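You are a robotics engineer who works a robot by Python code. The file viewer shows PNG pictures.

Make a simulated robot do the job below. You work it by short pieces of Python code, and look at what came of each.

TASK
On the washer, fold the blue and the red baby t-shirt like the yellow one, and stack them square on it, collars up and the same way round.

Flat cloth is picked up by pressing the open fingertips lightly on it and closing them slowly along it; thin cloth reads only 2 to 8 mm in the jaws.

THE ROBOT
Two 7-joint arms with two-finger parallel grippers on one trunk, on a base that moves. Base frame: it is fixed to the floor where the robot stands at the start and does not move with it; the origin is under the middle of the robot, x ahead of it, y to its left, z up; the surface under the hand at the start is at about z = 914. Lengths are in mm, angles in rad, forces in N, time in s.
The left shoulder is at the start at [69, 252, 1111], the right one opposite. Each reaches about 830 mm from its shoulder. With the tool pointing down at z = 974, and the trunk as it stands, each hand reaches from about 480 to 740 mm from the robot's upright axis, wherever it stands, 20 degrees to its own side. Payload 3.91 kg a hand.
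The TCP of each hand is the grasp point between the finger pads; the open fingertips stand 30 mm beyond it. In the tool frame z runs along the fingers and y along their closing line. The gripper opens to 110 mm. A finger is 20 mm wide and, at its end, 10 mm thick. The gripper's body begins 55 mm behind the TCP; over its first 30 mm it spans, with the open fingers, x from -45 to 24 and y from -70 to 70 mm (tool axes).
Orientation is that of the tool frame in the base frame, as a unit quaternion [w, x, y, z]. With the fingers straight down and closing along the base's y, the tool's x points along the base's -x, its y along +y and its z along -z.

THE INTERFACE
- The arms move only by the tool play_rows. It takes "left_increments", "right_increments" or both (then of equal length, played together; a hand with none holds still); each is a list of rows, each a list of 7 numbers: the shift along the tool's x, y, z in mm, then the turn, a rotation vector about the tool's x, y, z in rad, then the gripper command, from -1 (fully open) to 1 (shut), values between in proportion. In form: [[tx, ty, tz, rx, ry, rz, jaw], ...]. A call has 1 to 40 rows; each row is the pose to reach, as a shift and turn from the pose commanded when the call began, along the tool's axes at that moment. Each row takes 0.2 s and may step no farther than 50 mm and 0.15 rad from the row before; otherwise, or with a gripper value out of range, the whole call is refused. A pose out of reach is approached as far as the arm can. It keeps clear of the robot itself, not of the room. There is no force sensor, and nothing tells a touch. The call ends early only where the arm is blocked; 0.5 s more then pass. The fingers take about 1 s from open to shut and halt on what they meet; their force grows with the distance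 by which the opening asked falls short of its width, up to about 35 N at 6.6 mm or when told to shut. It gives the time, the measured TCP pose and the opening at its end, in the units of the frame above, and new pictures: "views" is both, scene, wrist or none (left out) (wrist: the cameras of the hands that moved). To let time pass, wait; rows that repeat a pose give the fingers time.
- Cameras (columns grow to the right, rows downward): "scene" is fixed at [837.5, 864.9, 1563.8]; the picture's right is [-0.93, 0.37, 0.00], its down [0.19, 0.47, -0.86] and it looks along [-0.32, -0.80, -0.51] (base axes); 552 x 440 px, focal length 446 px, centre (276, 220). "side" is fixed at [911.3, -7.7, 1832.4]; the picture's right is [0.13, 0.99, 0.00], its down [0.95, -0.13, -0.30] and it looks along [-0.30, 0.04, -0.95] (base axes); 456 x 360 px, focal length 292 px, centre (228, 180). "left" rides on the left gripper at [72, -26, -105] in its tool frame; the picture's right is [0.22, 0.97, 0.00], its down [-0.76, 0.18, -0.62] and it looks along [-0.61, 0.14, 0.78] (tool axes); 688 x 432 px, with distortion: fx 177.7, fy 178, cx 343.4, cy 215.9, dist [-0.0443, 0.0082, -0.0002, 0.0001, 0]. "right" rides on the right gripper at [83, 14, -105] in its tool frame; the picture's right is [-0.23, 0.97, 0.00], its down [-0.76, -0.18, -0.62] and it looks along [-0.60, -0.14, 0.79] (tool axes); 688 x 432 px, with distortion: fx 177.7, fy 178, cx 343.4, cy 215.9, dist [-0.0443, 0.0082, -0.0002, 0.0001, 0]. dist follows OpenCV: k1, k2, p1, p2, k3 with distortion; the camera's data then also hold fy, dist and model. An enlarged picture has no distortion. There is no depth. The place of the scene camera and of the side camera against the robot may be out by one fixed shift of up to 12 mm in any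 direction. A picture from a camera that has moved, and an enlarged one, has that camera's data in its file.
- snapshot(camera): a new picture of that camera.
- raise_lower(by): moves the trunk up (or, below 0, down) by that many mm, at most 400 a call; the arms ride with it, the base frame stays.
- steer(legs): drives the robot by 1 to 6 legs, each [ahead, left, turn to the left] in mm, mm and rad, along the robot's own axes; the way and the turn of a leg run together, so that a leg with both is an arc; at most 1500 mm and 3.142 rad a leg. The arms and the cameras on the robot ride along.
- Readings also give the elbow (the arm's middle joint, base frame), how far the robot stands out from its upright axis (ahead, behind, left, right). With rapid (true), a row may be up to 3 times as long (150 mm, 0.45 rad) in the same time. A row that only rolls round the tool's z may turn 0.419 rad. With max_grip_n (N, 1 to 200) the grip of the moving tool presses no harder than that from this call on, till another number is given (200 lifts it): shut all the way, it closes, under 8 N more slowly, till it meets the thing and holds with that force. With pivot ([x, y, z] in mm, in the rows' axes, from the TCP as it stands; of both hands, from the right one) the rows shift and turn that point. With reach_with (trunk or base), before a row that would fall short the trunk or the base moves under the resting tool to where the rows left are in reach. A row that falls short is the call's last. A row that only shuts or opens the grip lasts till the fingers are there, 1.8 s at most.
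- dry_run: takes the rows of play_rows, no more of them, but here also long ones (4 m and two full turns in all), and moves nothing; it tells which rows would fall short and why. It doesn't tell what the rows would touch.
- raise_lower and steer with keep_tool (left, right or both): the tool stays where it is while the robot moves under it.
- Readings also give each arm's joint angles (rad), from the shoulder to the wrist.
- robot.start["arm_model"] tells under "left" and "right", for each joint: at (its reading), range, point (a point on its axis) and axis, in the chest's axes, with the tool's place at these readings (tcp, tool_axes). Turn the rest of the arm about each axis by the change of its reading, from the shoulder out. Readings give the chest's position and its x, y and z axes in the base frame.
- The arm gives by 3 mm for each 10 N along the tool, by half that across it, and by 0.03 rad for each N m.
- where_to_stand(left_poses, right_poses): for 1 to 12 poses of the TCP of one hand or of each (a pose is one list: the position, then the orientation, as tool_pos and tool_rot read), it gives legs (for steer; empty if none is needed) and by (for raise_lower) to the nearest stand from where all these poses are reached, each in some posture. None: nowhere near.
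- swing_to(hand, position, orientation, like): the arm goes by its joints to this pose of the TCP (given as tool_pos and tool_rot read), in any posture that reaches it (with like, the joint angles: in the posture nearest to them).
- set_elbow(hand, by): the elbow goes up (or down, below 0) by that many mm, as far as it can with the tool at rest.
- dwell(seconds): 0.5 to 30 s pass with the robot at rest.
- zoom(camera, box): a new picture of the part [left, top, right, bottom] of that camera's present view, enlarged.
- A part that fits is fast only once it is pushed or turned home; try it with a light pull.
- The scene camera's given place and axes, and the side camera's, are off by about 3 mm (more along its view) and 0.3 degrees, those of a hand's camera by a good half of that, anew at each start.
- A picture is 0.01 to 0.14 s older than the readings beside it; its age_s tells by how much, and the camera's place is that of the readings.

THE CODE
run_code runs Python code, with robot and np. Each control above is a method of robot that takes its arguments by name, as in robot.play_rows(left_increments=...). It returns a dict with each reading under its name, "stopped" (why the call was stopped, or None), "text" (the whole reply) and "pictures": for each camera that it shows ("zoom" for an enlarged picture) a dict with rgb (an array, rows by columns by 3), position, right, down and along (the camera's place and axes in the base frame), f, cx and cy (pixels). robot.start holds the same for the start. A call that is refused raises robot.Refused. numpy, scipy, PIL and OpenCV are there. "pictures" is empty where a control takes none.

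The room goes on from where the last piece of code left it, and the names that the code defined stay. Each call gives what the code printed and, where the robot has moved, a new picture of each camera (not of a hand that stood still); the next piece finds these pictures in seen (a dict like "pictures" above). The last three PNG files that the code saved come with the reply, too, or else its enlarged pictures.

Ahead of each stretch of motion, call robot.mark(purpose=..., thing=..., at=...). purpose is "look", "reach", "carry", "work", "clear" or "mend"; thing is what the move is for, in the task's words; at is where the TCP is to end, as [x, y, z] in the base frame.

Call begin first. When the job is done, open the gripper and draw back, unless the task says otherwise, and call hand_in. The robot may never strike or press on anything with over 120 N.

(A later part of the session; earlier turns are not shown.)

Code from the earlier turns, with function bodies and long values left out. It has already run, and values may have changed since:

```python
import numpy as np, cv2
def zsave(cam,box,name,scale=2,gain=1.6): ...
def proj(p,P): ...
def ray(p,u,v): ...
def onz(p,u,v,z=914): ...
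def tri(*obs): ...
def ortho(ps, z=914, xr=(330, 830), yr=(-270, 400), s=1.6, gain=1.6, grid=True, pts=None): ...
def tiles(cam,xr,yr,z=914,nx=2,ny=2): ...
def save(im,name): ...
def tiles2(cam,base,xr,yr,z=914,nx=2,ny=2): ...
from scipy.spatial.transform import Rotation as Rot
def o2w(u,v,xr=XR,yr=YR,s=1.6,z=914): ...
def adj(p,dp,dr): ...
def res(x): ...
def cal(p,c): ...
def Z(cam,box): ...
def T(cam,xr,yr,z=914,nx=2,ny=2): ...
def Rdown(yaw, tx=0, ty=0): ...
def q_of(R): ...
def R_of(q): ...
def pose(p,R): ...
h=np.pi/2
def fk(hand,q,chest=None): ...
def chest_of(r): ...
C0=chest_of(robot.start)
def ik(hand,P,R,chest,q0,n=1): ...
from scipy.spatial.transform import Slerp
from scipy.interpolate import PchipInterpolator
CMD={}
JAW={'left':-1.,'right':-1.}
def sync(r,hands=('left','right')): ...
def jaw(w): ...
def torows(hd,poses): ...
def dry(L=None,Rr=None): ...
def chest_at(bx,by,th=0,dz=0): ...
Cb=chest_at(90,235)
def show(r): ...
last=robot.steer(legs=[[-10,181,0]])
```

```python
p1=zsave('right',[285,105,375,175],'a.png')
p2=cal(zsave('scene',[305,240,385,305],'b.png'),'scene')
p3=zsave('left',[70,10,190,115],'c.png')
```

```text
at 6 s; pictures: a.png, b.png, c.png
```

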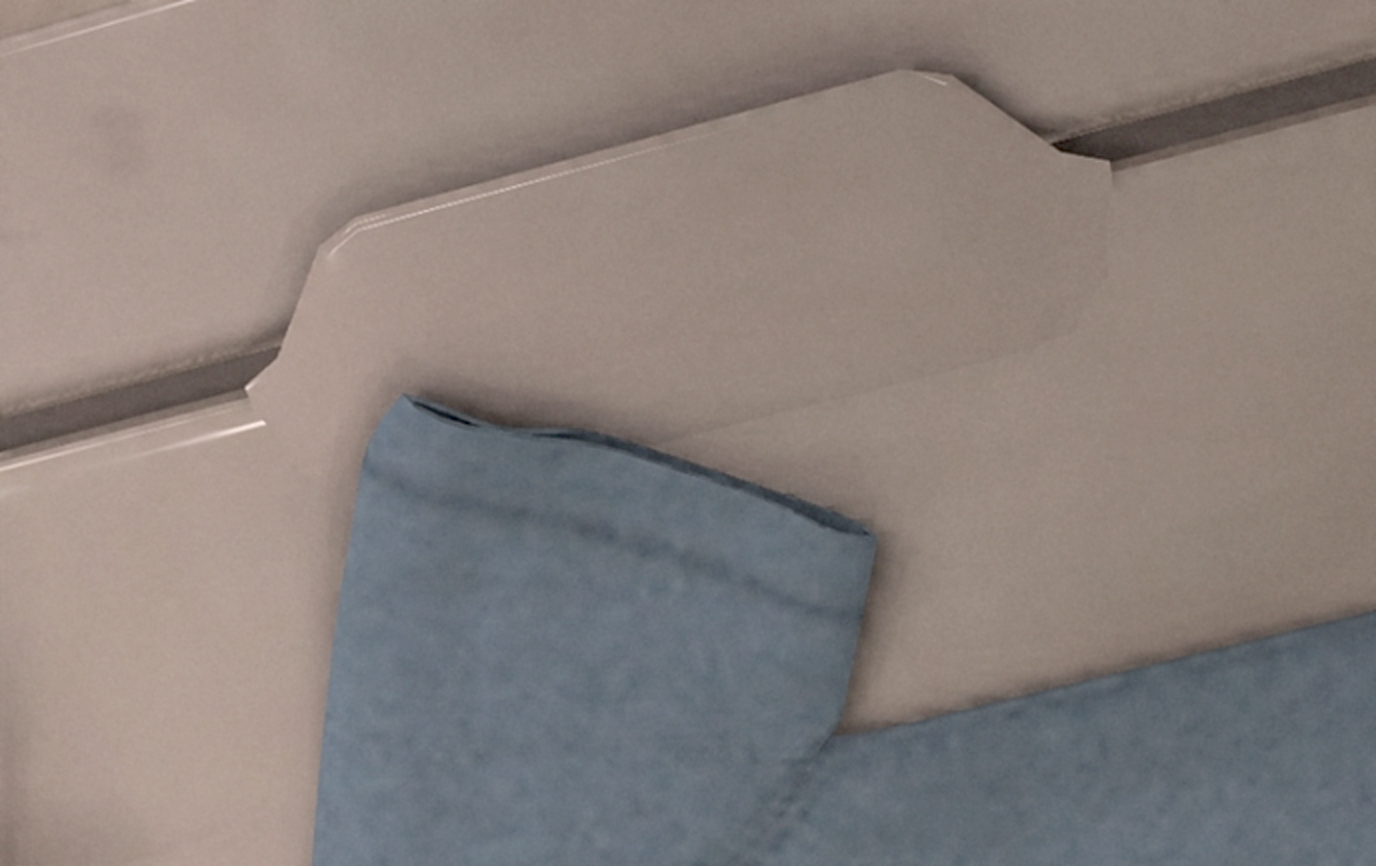

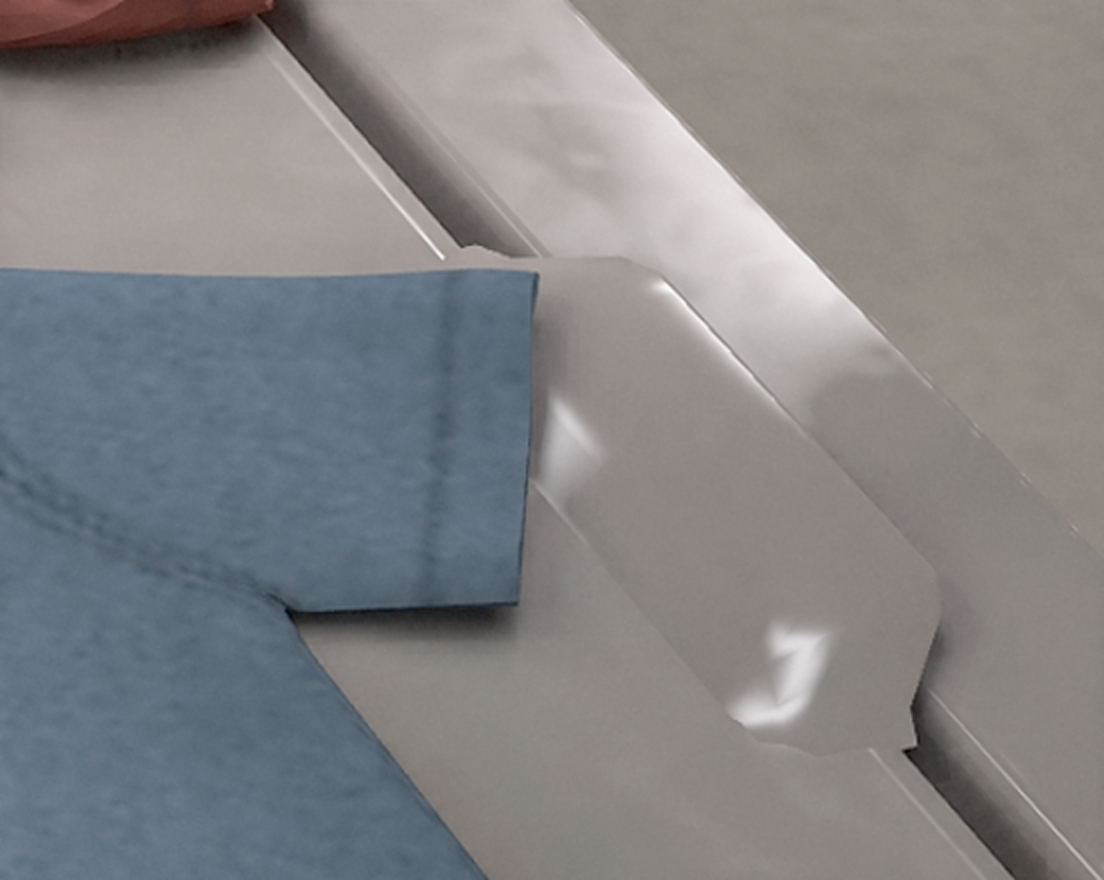

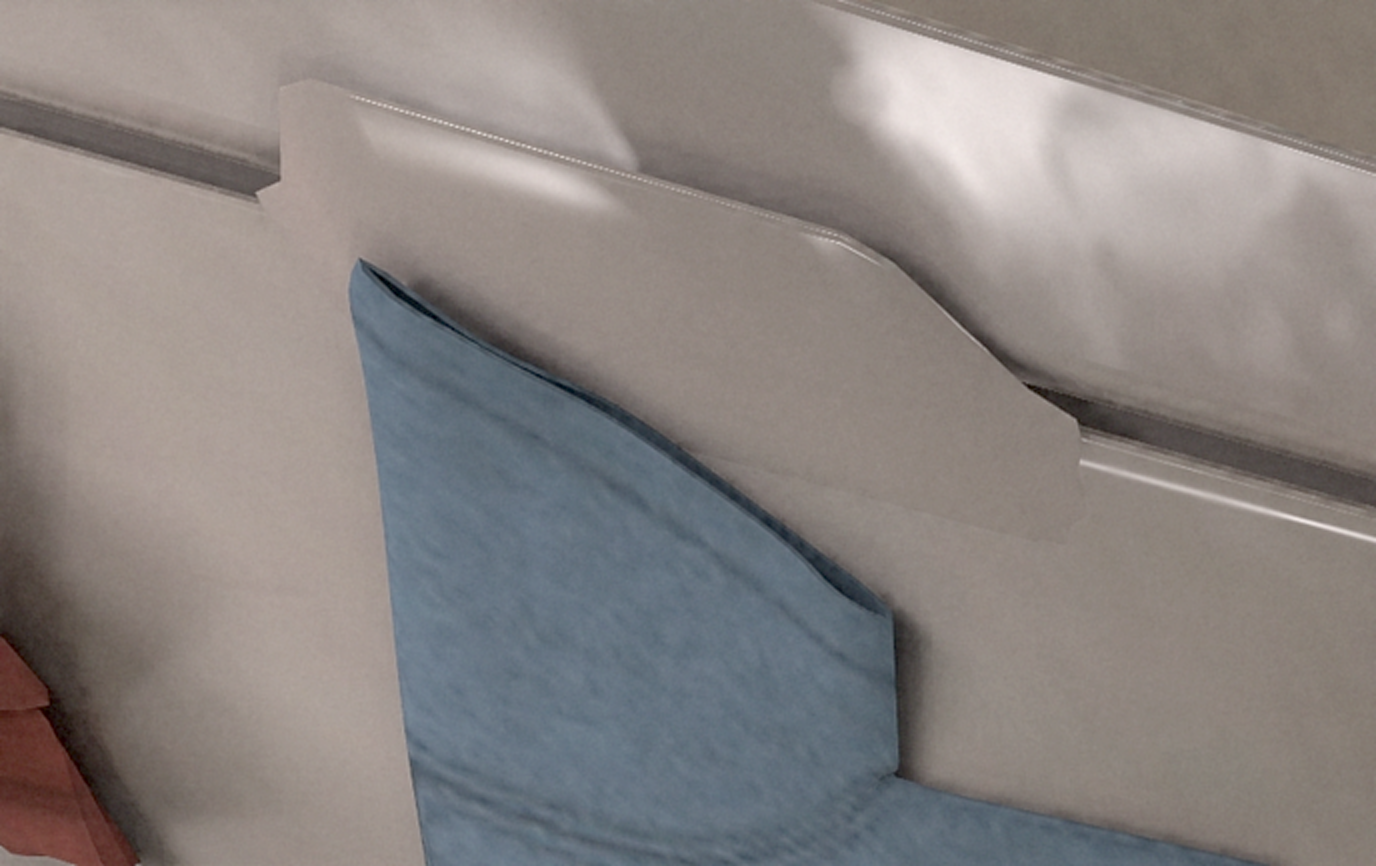

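```python
def t2(*o): return tri(*[(p,u/2,v/2) for p,u,v in o])
print('cuff top',t2((p1,406,396),(p2,538,273),(p3,361,260)))
print('cuff low',t2((p1,877,538),(p2,518,604),(p3,891,613)))
print('armpit',t2((p1,835,736),(p2,290,611),(p3,897,776)))
print('plate corner',t2((p1,1110,161),(p2,917,745),(p3,1077,420)))
print('plate corner r',t2((p1,246,388),(p2,463,248),(p3,257,192)))
print('plate notch',t2((p1,1057,150),(p2,911,708),(p3,1025,385)))
print('plate back',t2((p1,1075,328),(p2,750,735),(p3,1062,543)))
print('plate front',t2((p1,905,70),(p2,930,560),(p3,838,232)))
print([onz(p1,u/2,v/2,917).round(1) for u,v in[(670,441),(870,385),(1040,340)]])
```

```text
cuff top (array([364.2, 107.4, 927.9]), [1.5, 2.0, 1.4])
cuff low (array([406.4, 177.8, 918.4]), [1.9, 1.9, 0.5])
armpit (array([441.6, 162.3, 915.9]), [2.1, 2.5, 1.6])
plate corner (array([359.6, 227.7, 911.9]), [1.5, 2.0, 1.5])
plate corner r (array([359.9,  75.9, 911.4]), [0.8, 1.3, 0.8])
plate notch (array([355.9, 219.5, 912.6]), [1.5, 2.2, 1.4])
plate back (array([383.6, 217.2, 912.9]), [0.9, 0.9, 1.3])
plate front (array([338.6, 197.7, 921.5]), [1.0, 1.4, 1.4])
[array([383.9, 145. , 917. ]), array([383. , 180.8, 917. ]), array([382.6, 210.2, 917. ])]
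at 6 s; pictures: none, as the robot has not moved
```

```python
Cb=chest_of(last)
e,qL=ik('left',np.array([460,345,1060.]),Rdown(-h),Cb,np.array([2.25,0.5,-1.45,1.95,1.35,-1.65,0.0])); print(e,qL,fk('left',qL,Cb)[2][3])
q0=np.array(last['left_joint angles'])
for t in np.linspace(0,1,6):
    P,R,pts=fk('left',q0+(qL-q0)*t,Cb); print(P.round(),R[:,2],pts[3].round())
robot.mark(purpose='reach',thing='blue t-shirt',at=[460,345,1060])
last=robot.swing_to(hand='left',position=[460,345,1060],orientation=q_of(Rdown(-h)),like=[float(v) for v in qL]); show(last); sync(last)
```

```text
0.00026978354850877665 [ 2.24  0.53 -1.34  1.86  1.8  -1.83 -0.19] [ 375.58  629.69 1165.85]
[ 393.  548. 1208.] [-0.   -0.01 -1.  ] [ 150.  727. 1332.]
[ 373.  664. 1173.] [ 0.09 -0.23 -0.97] [  85.  796. 1239.]
[ 390.  676. 1094.] [ 0.08 -0.45 -0.89] [ 104.  820. 1126.]
[ 438.  588. 1046.] [-0.04 -0.54 -0.84] [ 196.  796. 1059.]
[ 467.  455. 1047.] [-0.14 -0.38 -0.91] [ 308.  728. 1076.]
[ 460.  345. 1060.] [-0. -0. -1.] [ 376.  630. 1166.]
Traceback (most recent call last):
  File "code17", line 7, in <module>
    last=robot.swing_to(hand='left',position=[460,345,1060],orientation=q_of(Rdown(-h)),like=[float(v) for v in qL]); show(last); sync(last)
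Refused: it found no way there; nothing moved
at 6 s; pictures: scene, side
```

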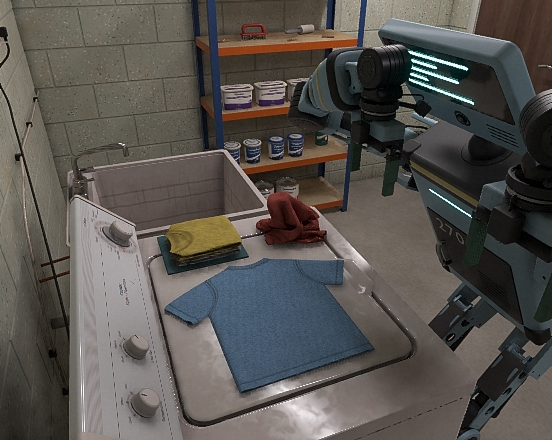

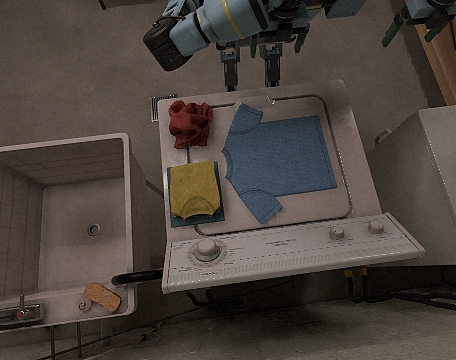

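```python
def interp(hd,wps,ease=True):
    """wps: list of (n_rows,P,R,width or None); smooth path from the commanded pose"""
    P0,R0=CMD[hd]; ts=[0]; Ps=[P0]; Rs=[R0]; Js=[JAW[hd]]
    for n,P,R,w in wps:
        ts.append(ts[-1]+n); Ps.append(np.array(P,float) if P is not None else Ps[-1]); Rs.append(R if R is not None else Rs[-1]); Js.append(jaw(w) if w is not None else Js[-1])
    ts=np.array(ts,float); N=int(ts[-1]); t=np.arange(1,N+1.)
    if ease:
        tt=np.r_[-1,ts,N+1]; f=PchipInterpolator(tt,np.array([Ps[0]]+Ps+[Ps[-1]]))
    else:
        f=lambda x:np.stack([np.interp(x,ts,np.array(Ps)[:,k]) for k in range(3)],-1)
    sl=Slerp(ts,Rot.from_matrix(np.array(Rs)))
    return [(p,r,float(j)) for p,r,j in zip(f(t),sl(t).as_matrix(),np.interp(t,ts,Js))]
def chk(hd,poses):
    P,R=CMD[hd]; m=0;a=0
    for p,r,j in poses:
        m=max(m,np.linalg.norm(p-P)); a=max(a,Rot.from_matrix(R.T@r).magnitude()); P,R=p,r
    return round(m,1),round(a,3)
def play(L=None,Rr=None,test=True,**kw):
    global last
    if test:
        d=dry(L,Rr)
        if 'short' in d['text'] and 'would fall short' in d['text']:
            print('DRY:',d['text']); raise RuntimeError('not played')
    if L: kw['left_increments']=torows('left',L)
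    if Rr: kw['right_increments']=torows('right',Rr)
    last=robot.play_rows(**kw)
    for hd,ps in(('left',L),('right',Rr)):
        if ps:
            CMD[hd]=(np.array(ps[-1][0],float),ps[-1][1]); JAW[hd]=ps[-1][2]
            print(hd,'cmd',CMD[hd][0].round(1),'meas',last[hd+'_tool_pos'],'rot err',Rot.from_matrix(R_of(last[hd+'_tool_rot'])@CMD[hd][1].T).as_rotvec().round(3).tolist(),'w',last[hd+'_width'],'q',np.round(last[hd+'_joint angles'],2))
    if last['stopped']: print('STOPPED',last['stopped']); sync(last)
    print('t',last['t'],'chest',last['chest position'])
    return last
RM=Rdown(-h)
Rr=interp('right',[(12,(412,140,1010),RM,36)]); print(chk('right',Rr))
robot.mark(purpose='reach',thing='blue t-shirt',at=[412,140,1010])
play(Rr=Rr)
```

```text
(np.float64(25.0), 0.131)
right cmd [ 412.  140. 1010.] meas [411.9, 140.2, 1009.4] rot err [0.001, 0.001, -0.003] w 36.0 q [ 2.43  0.55 -1.67  2.07 -1.26  1.5  -0.08]
t 9.0 chest [60.4, 235.6, 1120.2]
at 9 s; pictures: scene, right, side
```

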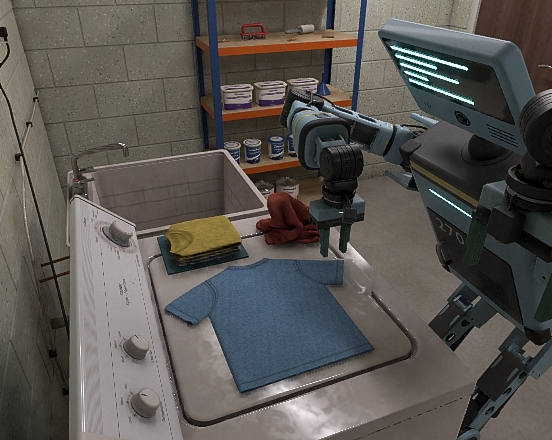

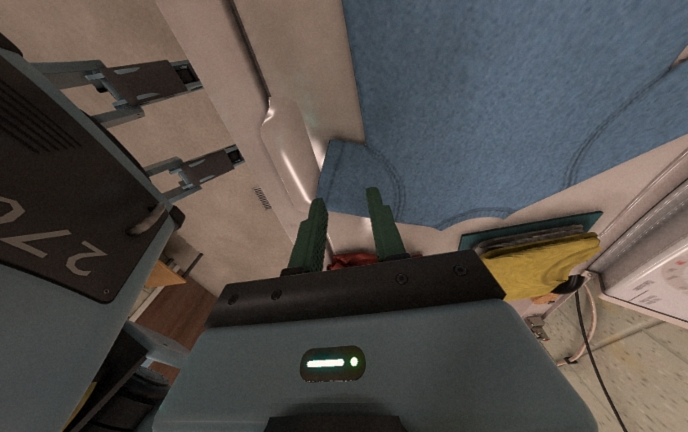

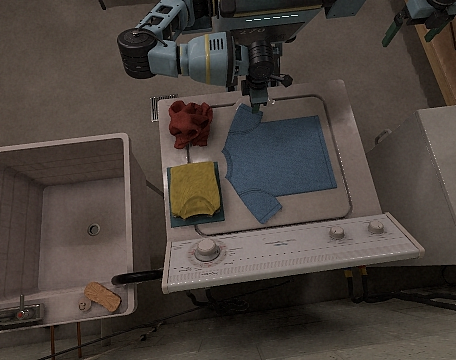

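```python
robot.mark(purpose='reach',thing='blue t-shirt',at=[460,345,1060])
done=False
for P in ([460,350,1060],[460,380,1060],[460,400,1100],[440,450,1100],[430,500,1120]):
    for seed in ([2.25,0.5,-1.45,1.95,1.35,-1.65,0.0],[2.7,0.5,-1.9,1.95,1.35,-1.4,0.0]):
        e,qL=ik('left',np.array(P,float),Rdown(-h),Cb,np.array(seed))
        try:
            last=robot.swing_to(hand='left',position=P,orientation=q_of(Rdown(-h)),like=[float(v) for v in qL]); done=True; print('went',P,qL); break
        except robot.Refused as ex: print(P,qL,ex)
    if done: break
show(last); sync(last,['left'])
```

```text
went [460, 350, 1060] [ 2.24  0.54 -1.34  1.87  1.8  -1.83 -0.2 ]
{'stopped': None, 't': 16.7, 'left_tool_pos': [459.5, 350.0, 1059.7], 'left_tool_rot': [0.002, 0.708, 0.706, 0.001], 'left_width': 109.9, 'left_joint angles': [2.201, 0.538, -1.297, 1.873, 1.78, -1.855, -0.192], 'left_elbow': [375.8, 633.1, 1157.0], 'right_tool_pos': [412.1, 140.2, 1009.7], 'right_tool_rot': [-0.001, 0.706, 0.708, 0.0], 'right_width': 36.0, 'right_joint angles': [2.44, 0.545, -1.686, 2.065, -1.258, 1.491, -0.084], 'right_elbow': [359.0, -163.9, 1215.0], 'trunk travel left (down, up)': [-375.0, 139.0], 'robot x, y, heading': [8.0, 240.7, 0.0], 'chest position': [60.3, 235.6, 1120.8]}
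at 17 s; pictures: scene, left, side
```

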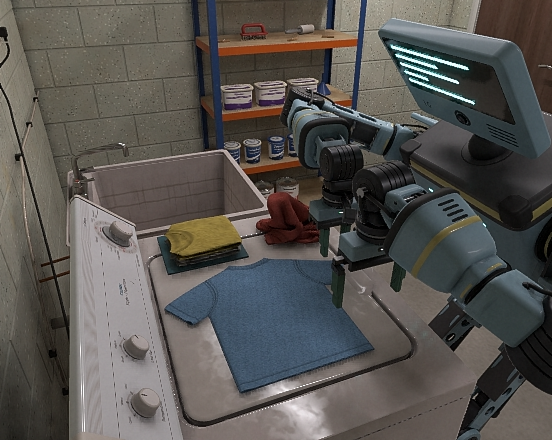

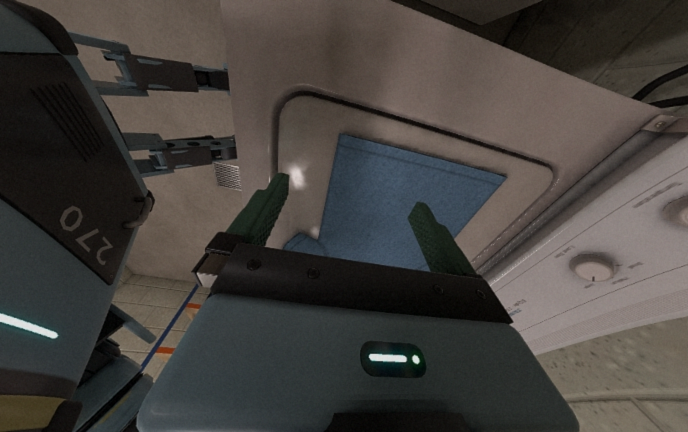

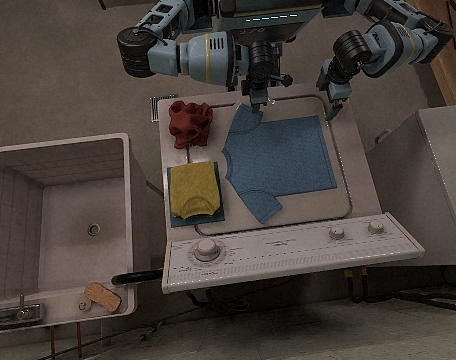

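```python
def W(cam,xr,yr,z=915,nx=2,ny=2):
    base=robot.snapshot(camera=cam)['pictures'][cam]; return tiles2(cam,base,xr,yr,z,nx,ny)
xr=(340,740); yr=(-20,420)
save(ortho(W('left',xr,yr),z=916,xr=xr,yr=yr,s=2.4),'a.png'); save(ortho(W('right',xr,yr),z=916,xr=xr,yr=yr,s=2.4),'b.png')
zsave('right',[290,160,420,280],'c.png');
```

```text
at 17 s; pictures: a.png, b.png, c.png
```

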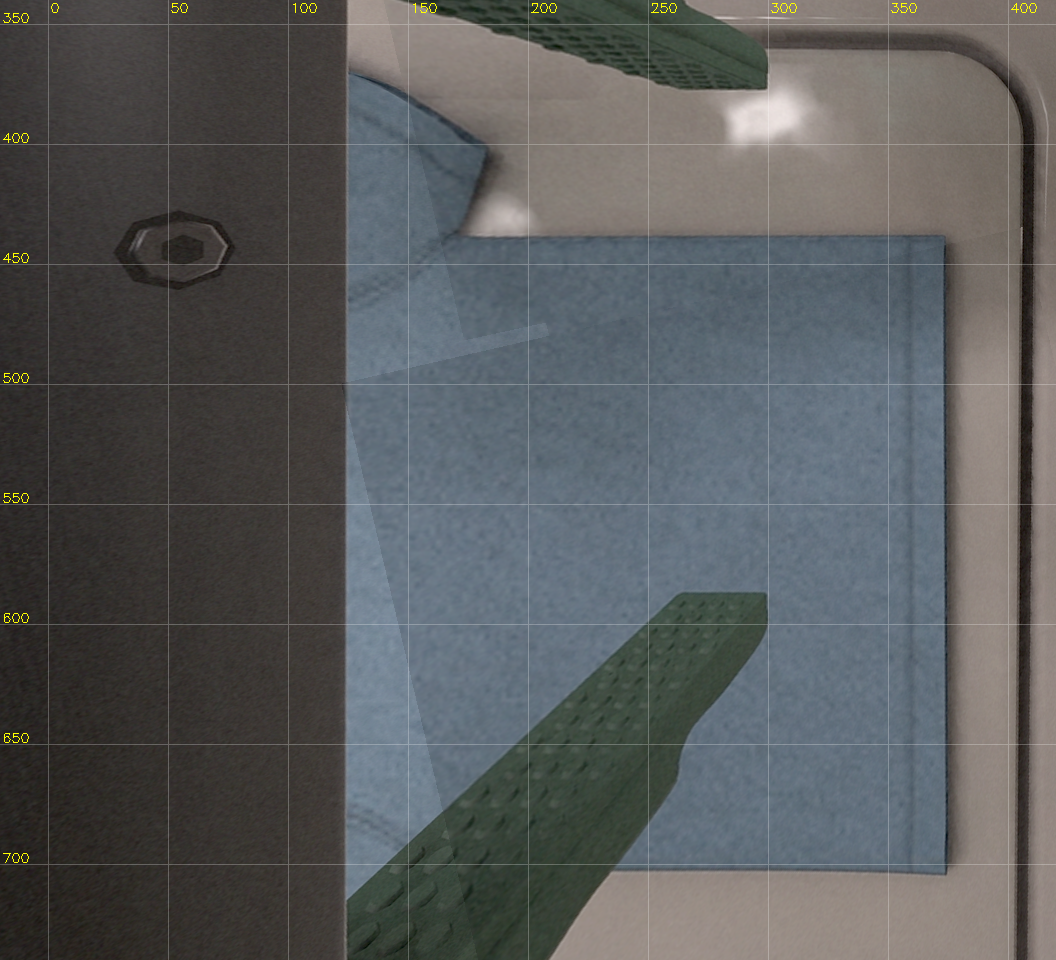

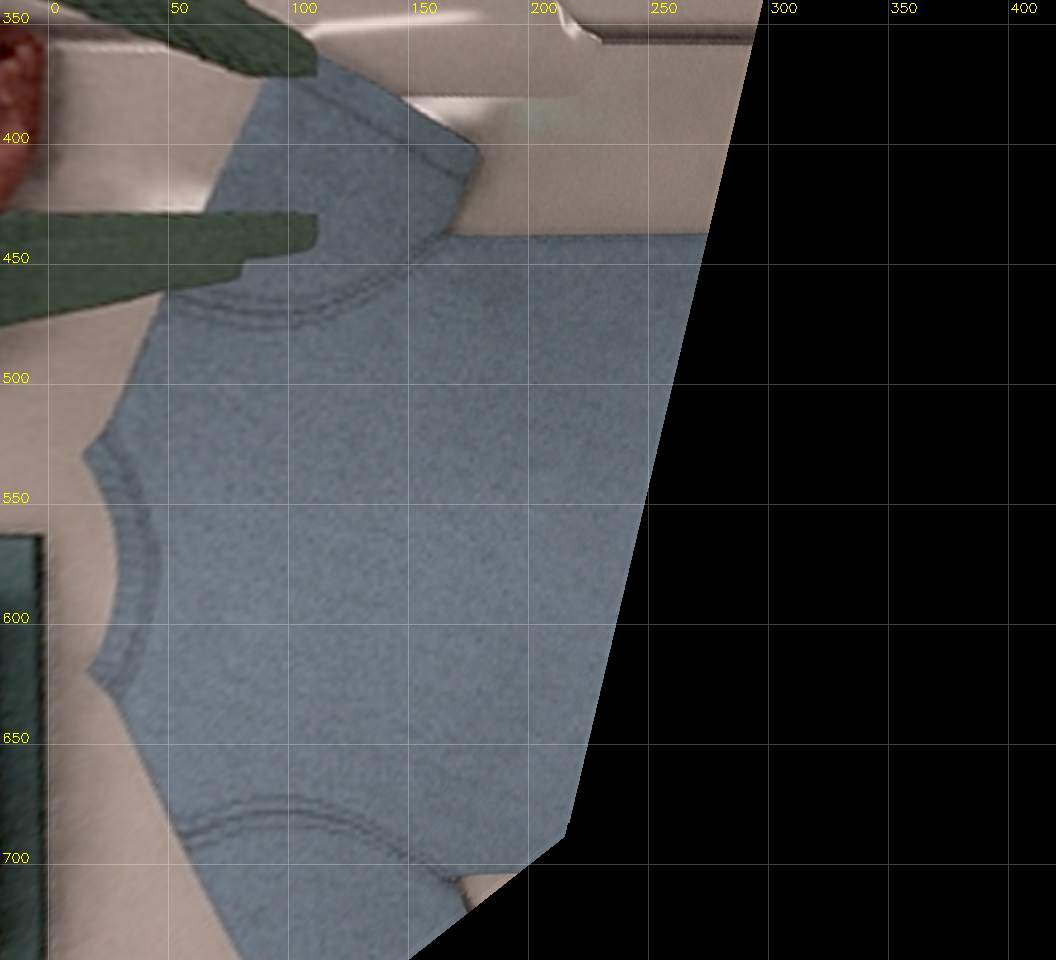

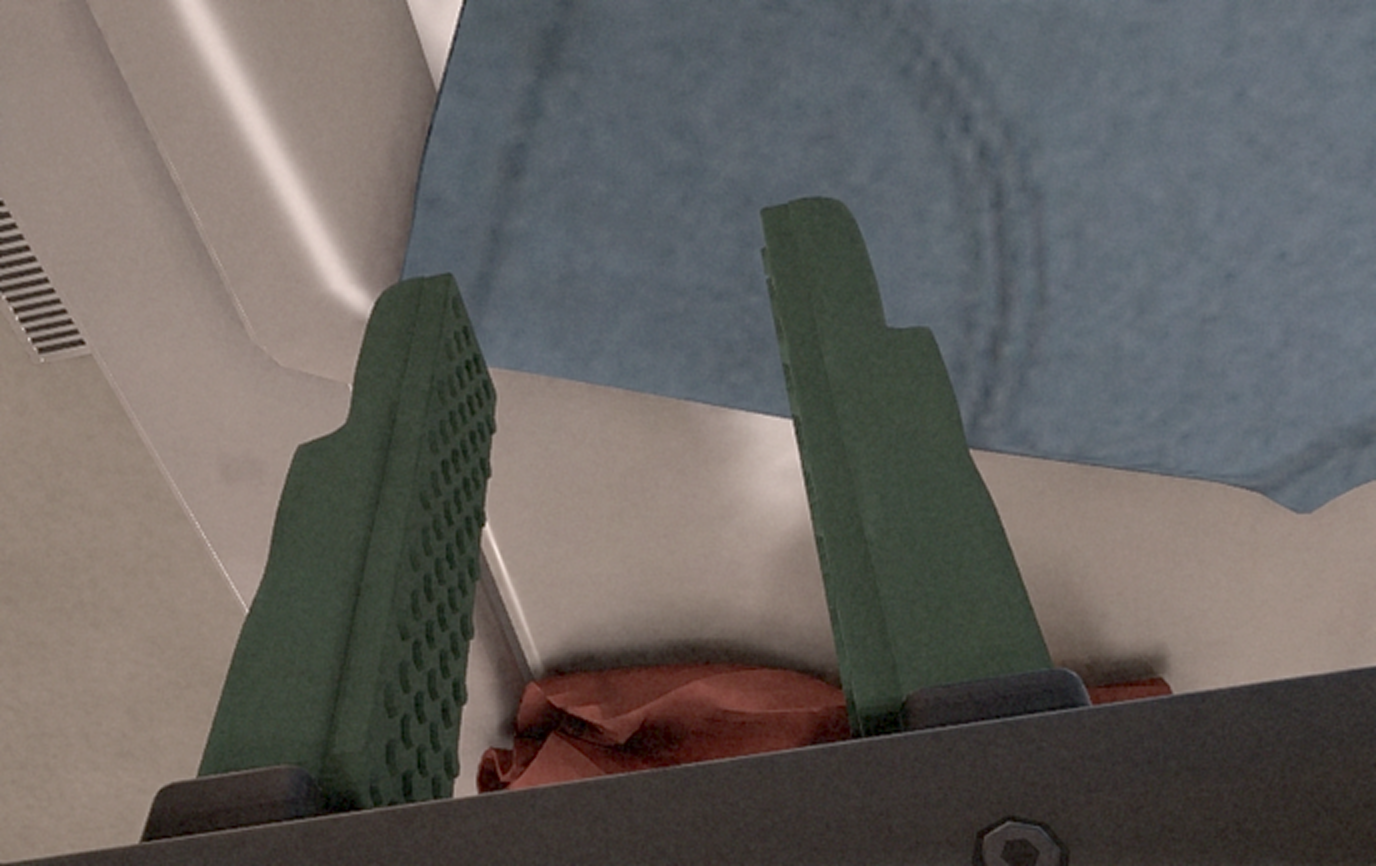

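```python
L=interp('left',[(7,(456,351,954),RM,28),(4,(456,351,943),RM,28)])
Rr=interp('right',[(7,(410,141,956),RM,34),(4,(410,141,943),RM,34)])
print(chk('left',L),chk('right',Rr))
robot.mark(purpose='reach',thing='blue t-shirt',at=[410,141,943])
play(L,Rr)
def closeups(a='left',b='right'):
    ims=[]
    for cam in (a,b):
        box=[270,130,450,280] if cam=='left' else [255,140,435,290]
        p=robot.zoom(camera=cam,box=box)['pictures']['zoom']; ims.append(np.clip((p['rgb']/255.)**(1/1.6)*255,0,255).astype(np.uint8))
    save(np.hstack(ims),'w.png')
closeups()
```

```text
(np.float64(21.4), 0.001) (np.float64(10.4), 0.0)
left cmd [456. 351. 943.] meas [455.4, 351.0, 943.2] rot err [0.006, 0.006, 0.001] w 27.7 q [ 2.09  0.59 -1.51  1.98  1.61 -1.63 -0.18]
right cmd [410. 141. 943.] meas [410.2, 141.4, 944.8] rot err [0.003, 0.003, -0.0] w 34.0 q [ 2.33  0.54 -1.77  2.11 -1.41  1.4  -0.04]
t 19.5 chest [60.2, 235.6, 1120.5]
at 20 s; pictures: scene, right, left, side, w.png
```

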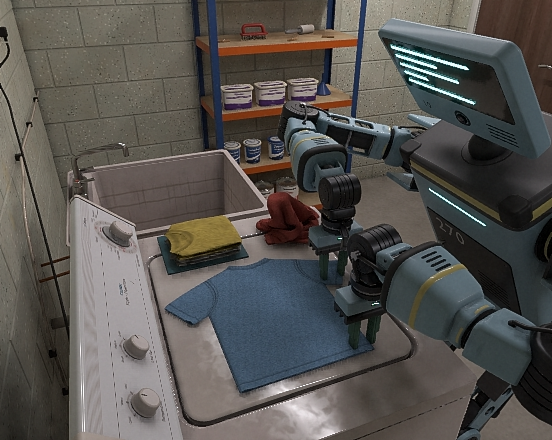

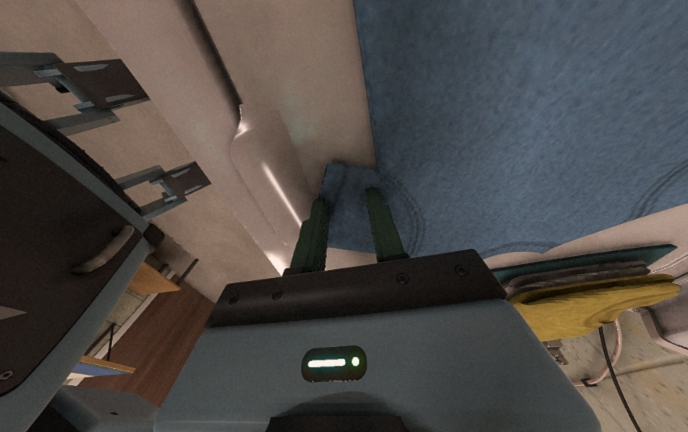

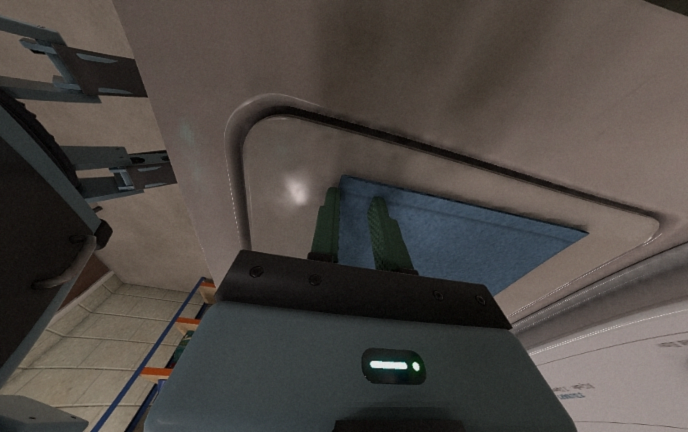

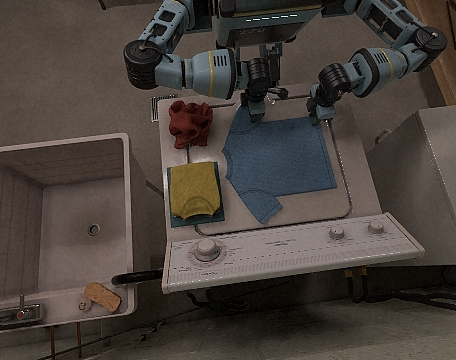

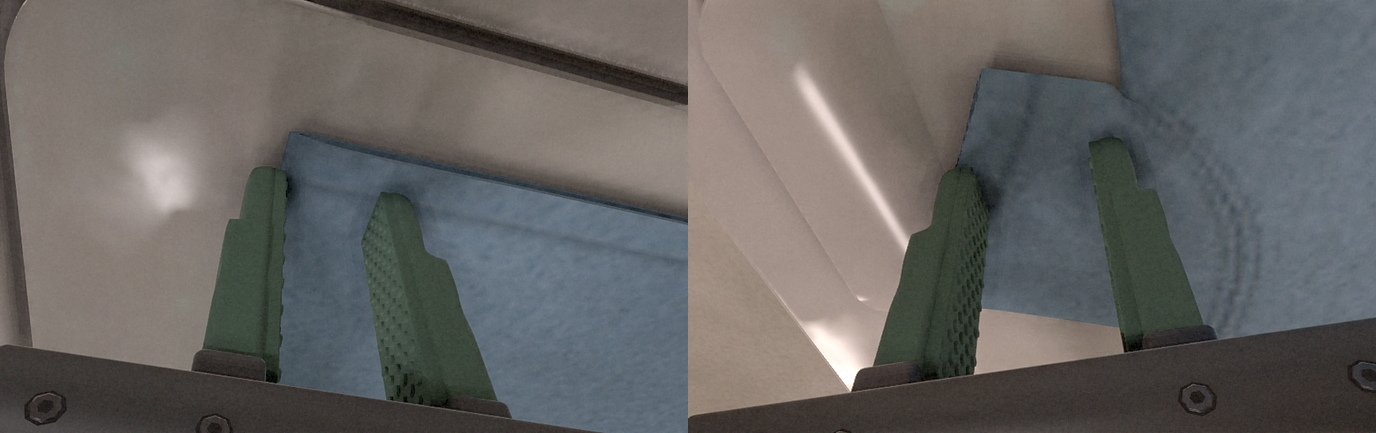

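```python
L=interp('left',[(1,(456,351,941.2),RM,28),(7,(467,351,941.2),RM,0),(2,None,None,0)],ease=False)
Rr=interp('right',[(1,(410,141,942.6),RM,34),(7,(423,141,942.6),RM,0),(2,None,None,0)],ease=False)
robot.mark(purpose='work',thing='blue t-shirt',at=[423,141,943])
play(L,Rr); closeups()
```

```text
left cmd [467.  351.  941.2] meas [466.1, 351.3, 943.1] rot err [0.003, 0.0, 0.003] w 4.0 q [ 2.1   0.58 -1.53  1.94  1.61 -1.62 -0.21]
right cmd [423.  141.  942.6] meas [422.8, 141.6, 944.6] rot err [0.004, 0.001, 0.006] w 3.3 q [ 2.32  0.53 -1.76  2.06 -1.41  1.41 -0.08]
t 21.6 chest [59.9, 235.5, 1120.3]
at 22 s; pictures: scene, right, left, side, w.png
```

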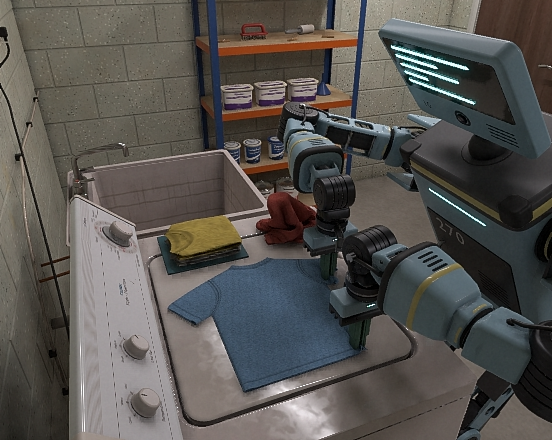

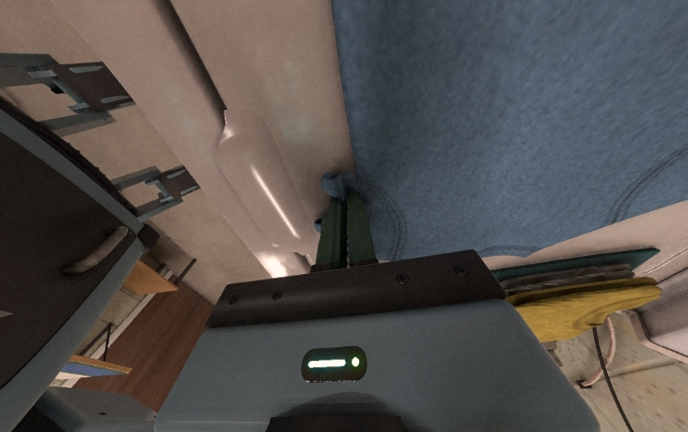

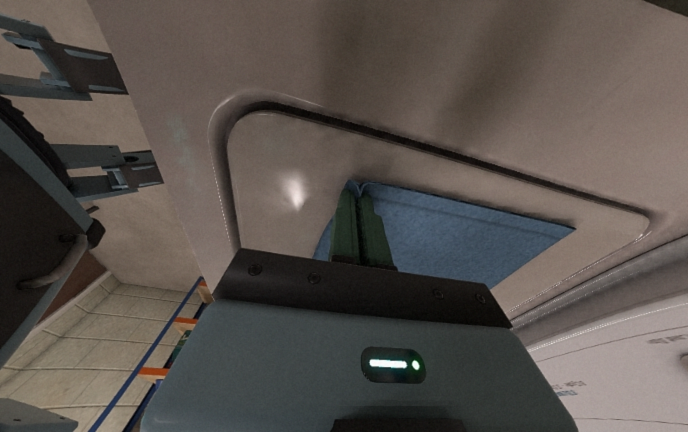

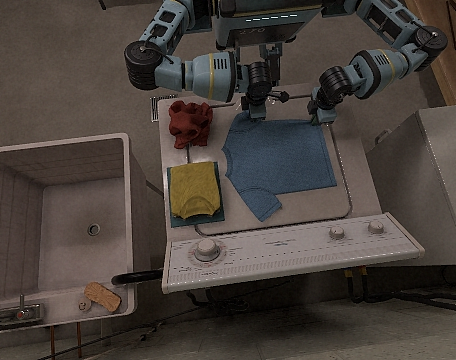

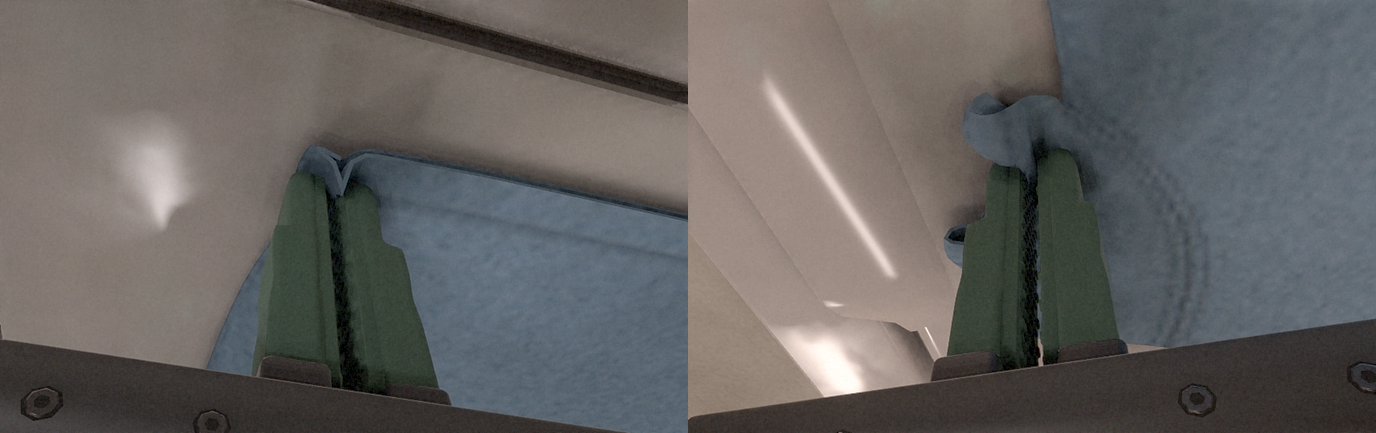

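```python
def top(name='t.png',xr=(300,820),yr=(-200,440),z=916,s=1.7,cam='side',pts=None):
    save(ortho(T(cam,xr,yr,z),z=z,xr=xr,yr=yr,s=s,pts=pts),name)
L=interp('left',[(2,(462,351,955),RM,0),(8,(380,357,958),RM,0)])
Rr=interp('right',[(2,(418,141,959),RM,0),(8,(336,147,964),RM,0)])
robot.mark(purpose='work',thing='blue t-shirt',at=[336,147,964])
play(L,Rr); top(); top('u.png',cam='scene')
```

```text
left cmd [380. 357. 958.] meas [380.3, 357.4, 959.0] rot err [0.003, 0.003, 0.003] w 3.6 q [ 2.13  0.65 -1.49  2.25  1.67 -1.63  0.04]
right cmd [336. 147. 964.] meas [336.0, 146.7, 963.5] rot err [0.006, 0.0, 0.003] w 3.3 q [ 2.4   0.52 -1.73  2.33 -1.36  1.38  0.19]
t 24.1 chest [60.3, 235.5, 1120.8]
at 25 s; pictures: scene, right, left, side, t.png, u.png
```

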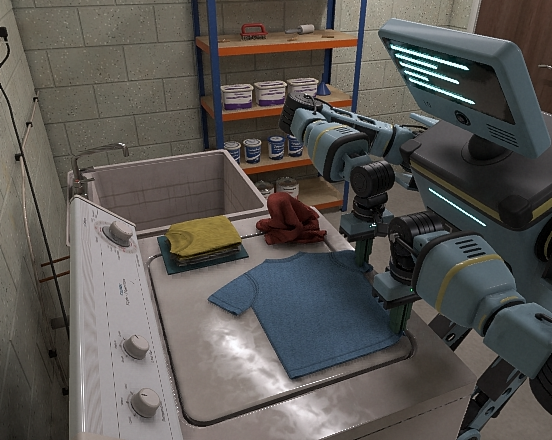

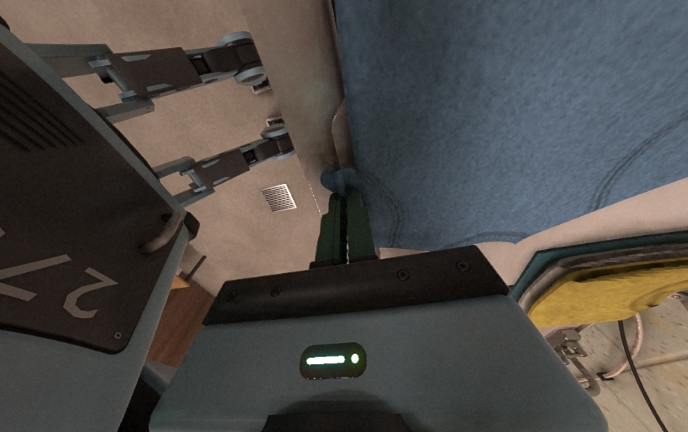

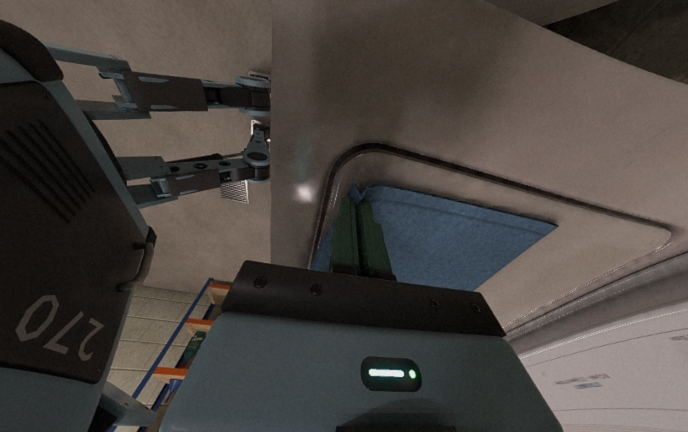

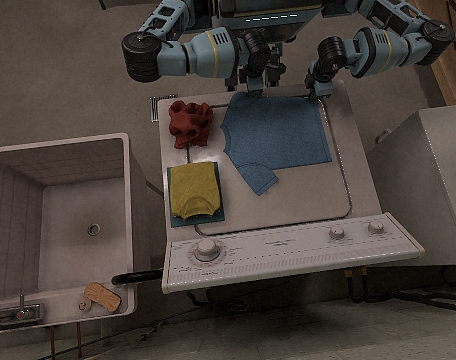

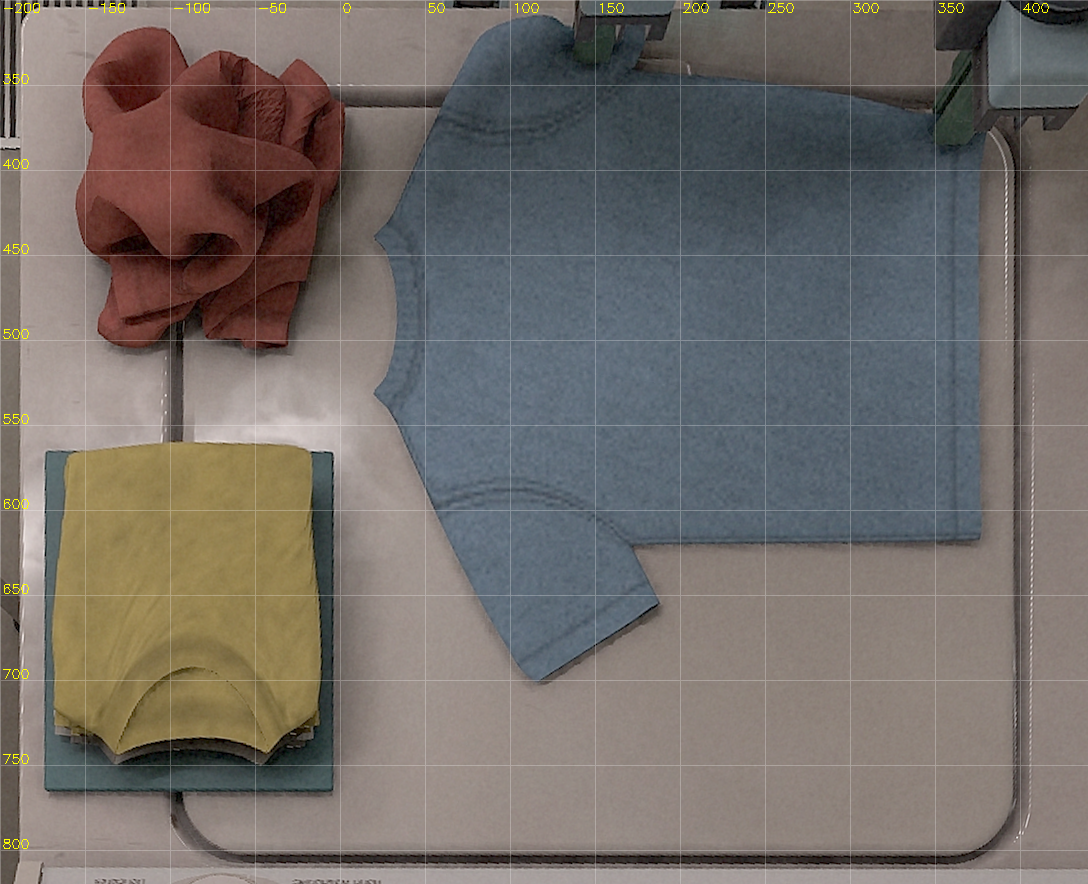

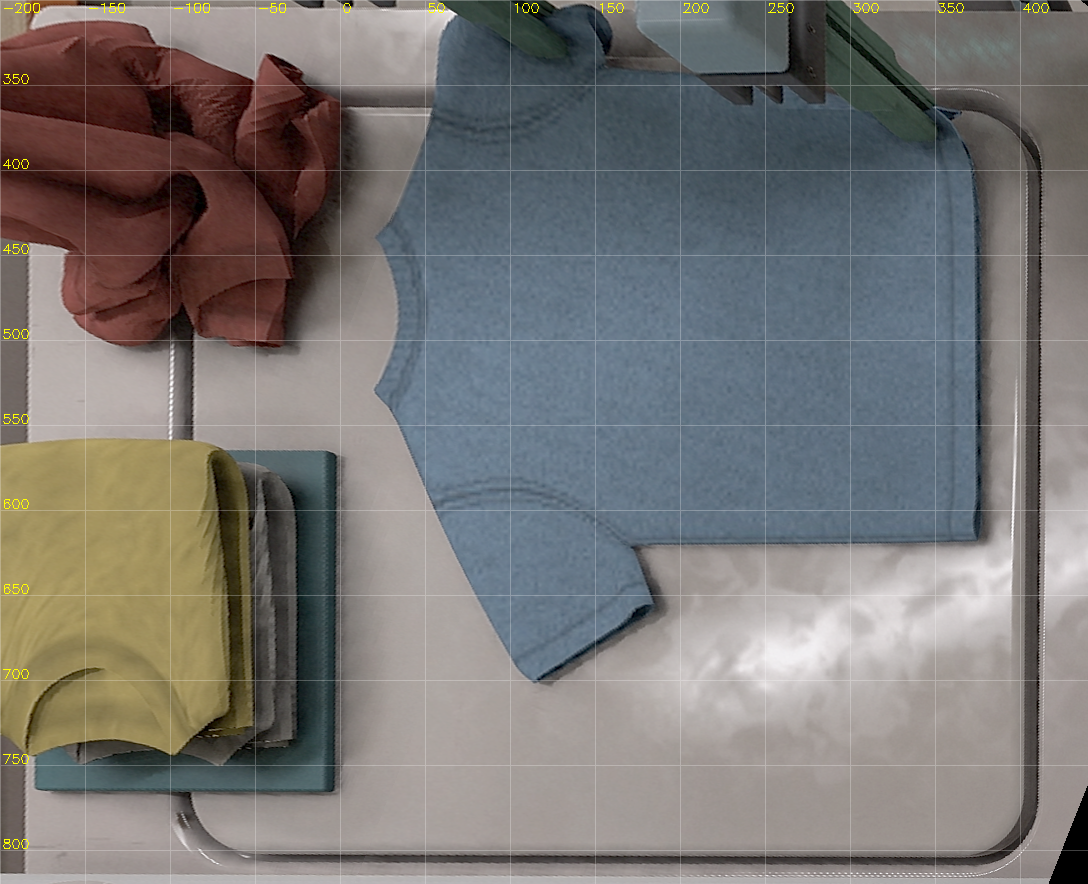

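```python
def Fp(F,R): return np.array(F,float)-30*R[:,2]
def wpF(n,F,R,w): return (n,Fp(F,R),R,w)
def RT(deg,yaw=-h): return Rdown(yaw,0,np.radians(deg))
L=interp('left',[wpF(3,(390,357,944),RT(6),0),wpF(3,(410,357,952),RT(16),0),wpF(3,(428,357,944),RT(28),0),wpF(3,(433,357,930),RT(35),0)])
Rr=interp('right',[wpF(3,(362,147,972),RT(6),0),wpF(3,(410,147,988),RT(16),0),wpF(3,(458,147,965),RT(28),0),wpF(3,(476,147,932),RT(35),0)])
print(chk('left',L),chk('right',Rr))
robot.mark(purpose='work',thing='blue t-shirt',at=list(Rr[-1][0]))
play(L,Rr); top(); closeups(); zsave('scene',[220,230,420,390],'u.png');
```

```text
(np.float64(9.7), 0.07) (np.float64(22.1), 0.07)
left cmd [450.2 357.  954.6] meas [450.1, 356.9, 955.0] rot err [0.003, 0.003, 0.005] w 3.6 q [ 2.12  0.48 -1.63  1.56  2.16 -1.82 -0.43]
right cmd [493.2 147.  956.6] meas [493.2, 147.7, 956.3] rot err [0.004, 0.001, 0.002] w 3.3 q [ 2.17  0.3  -1.72  1.28 -0.94  1.82 -0.56]
t 28.2 chest [60.5, 235.5, 1120.1]
at 29 s; pictures: scene, right, left, side, t.png, w.png, u.png
```

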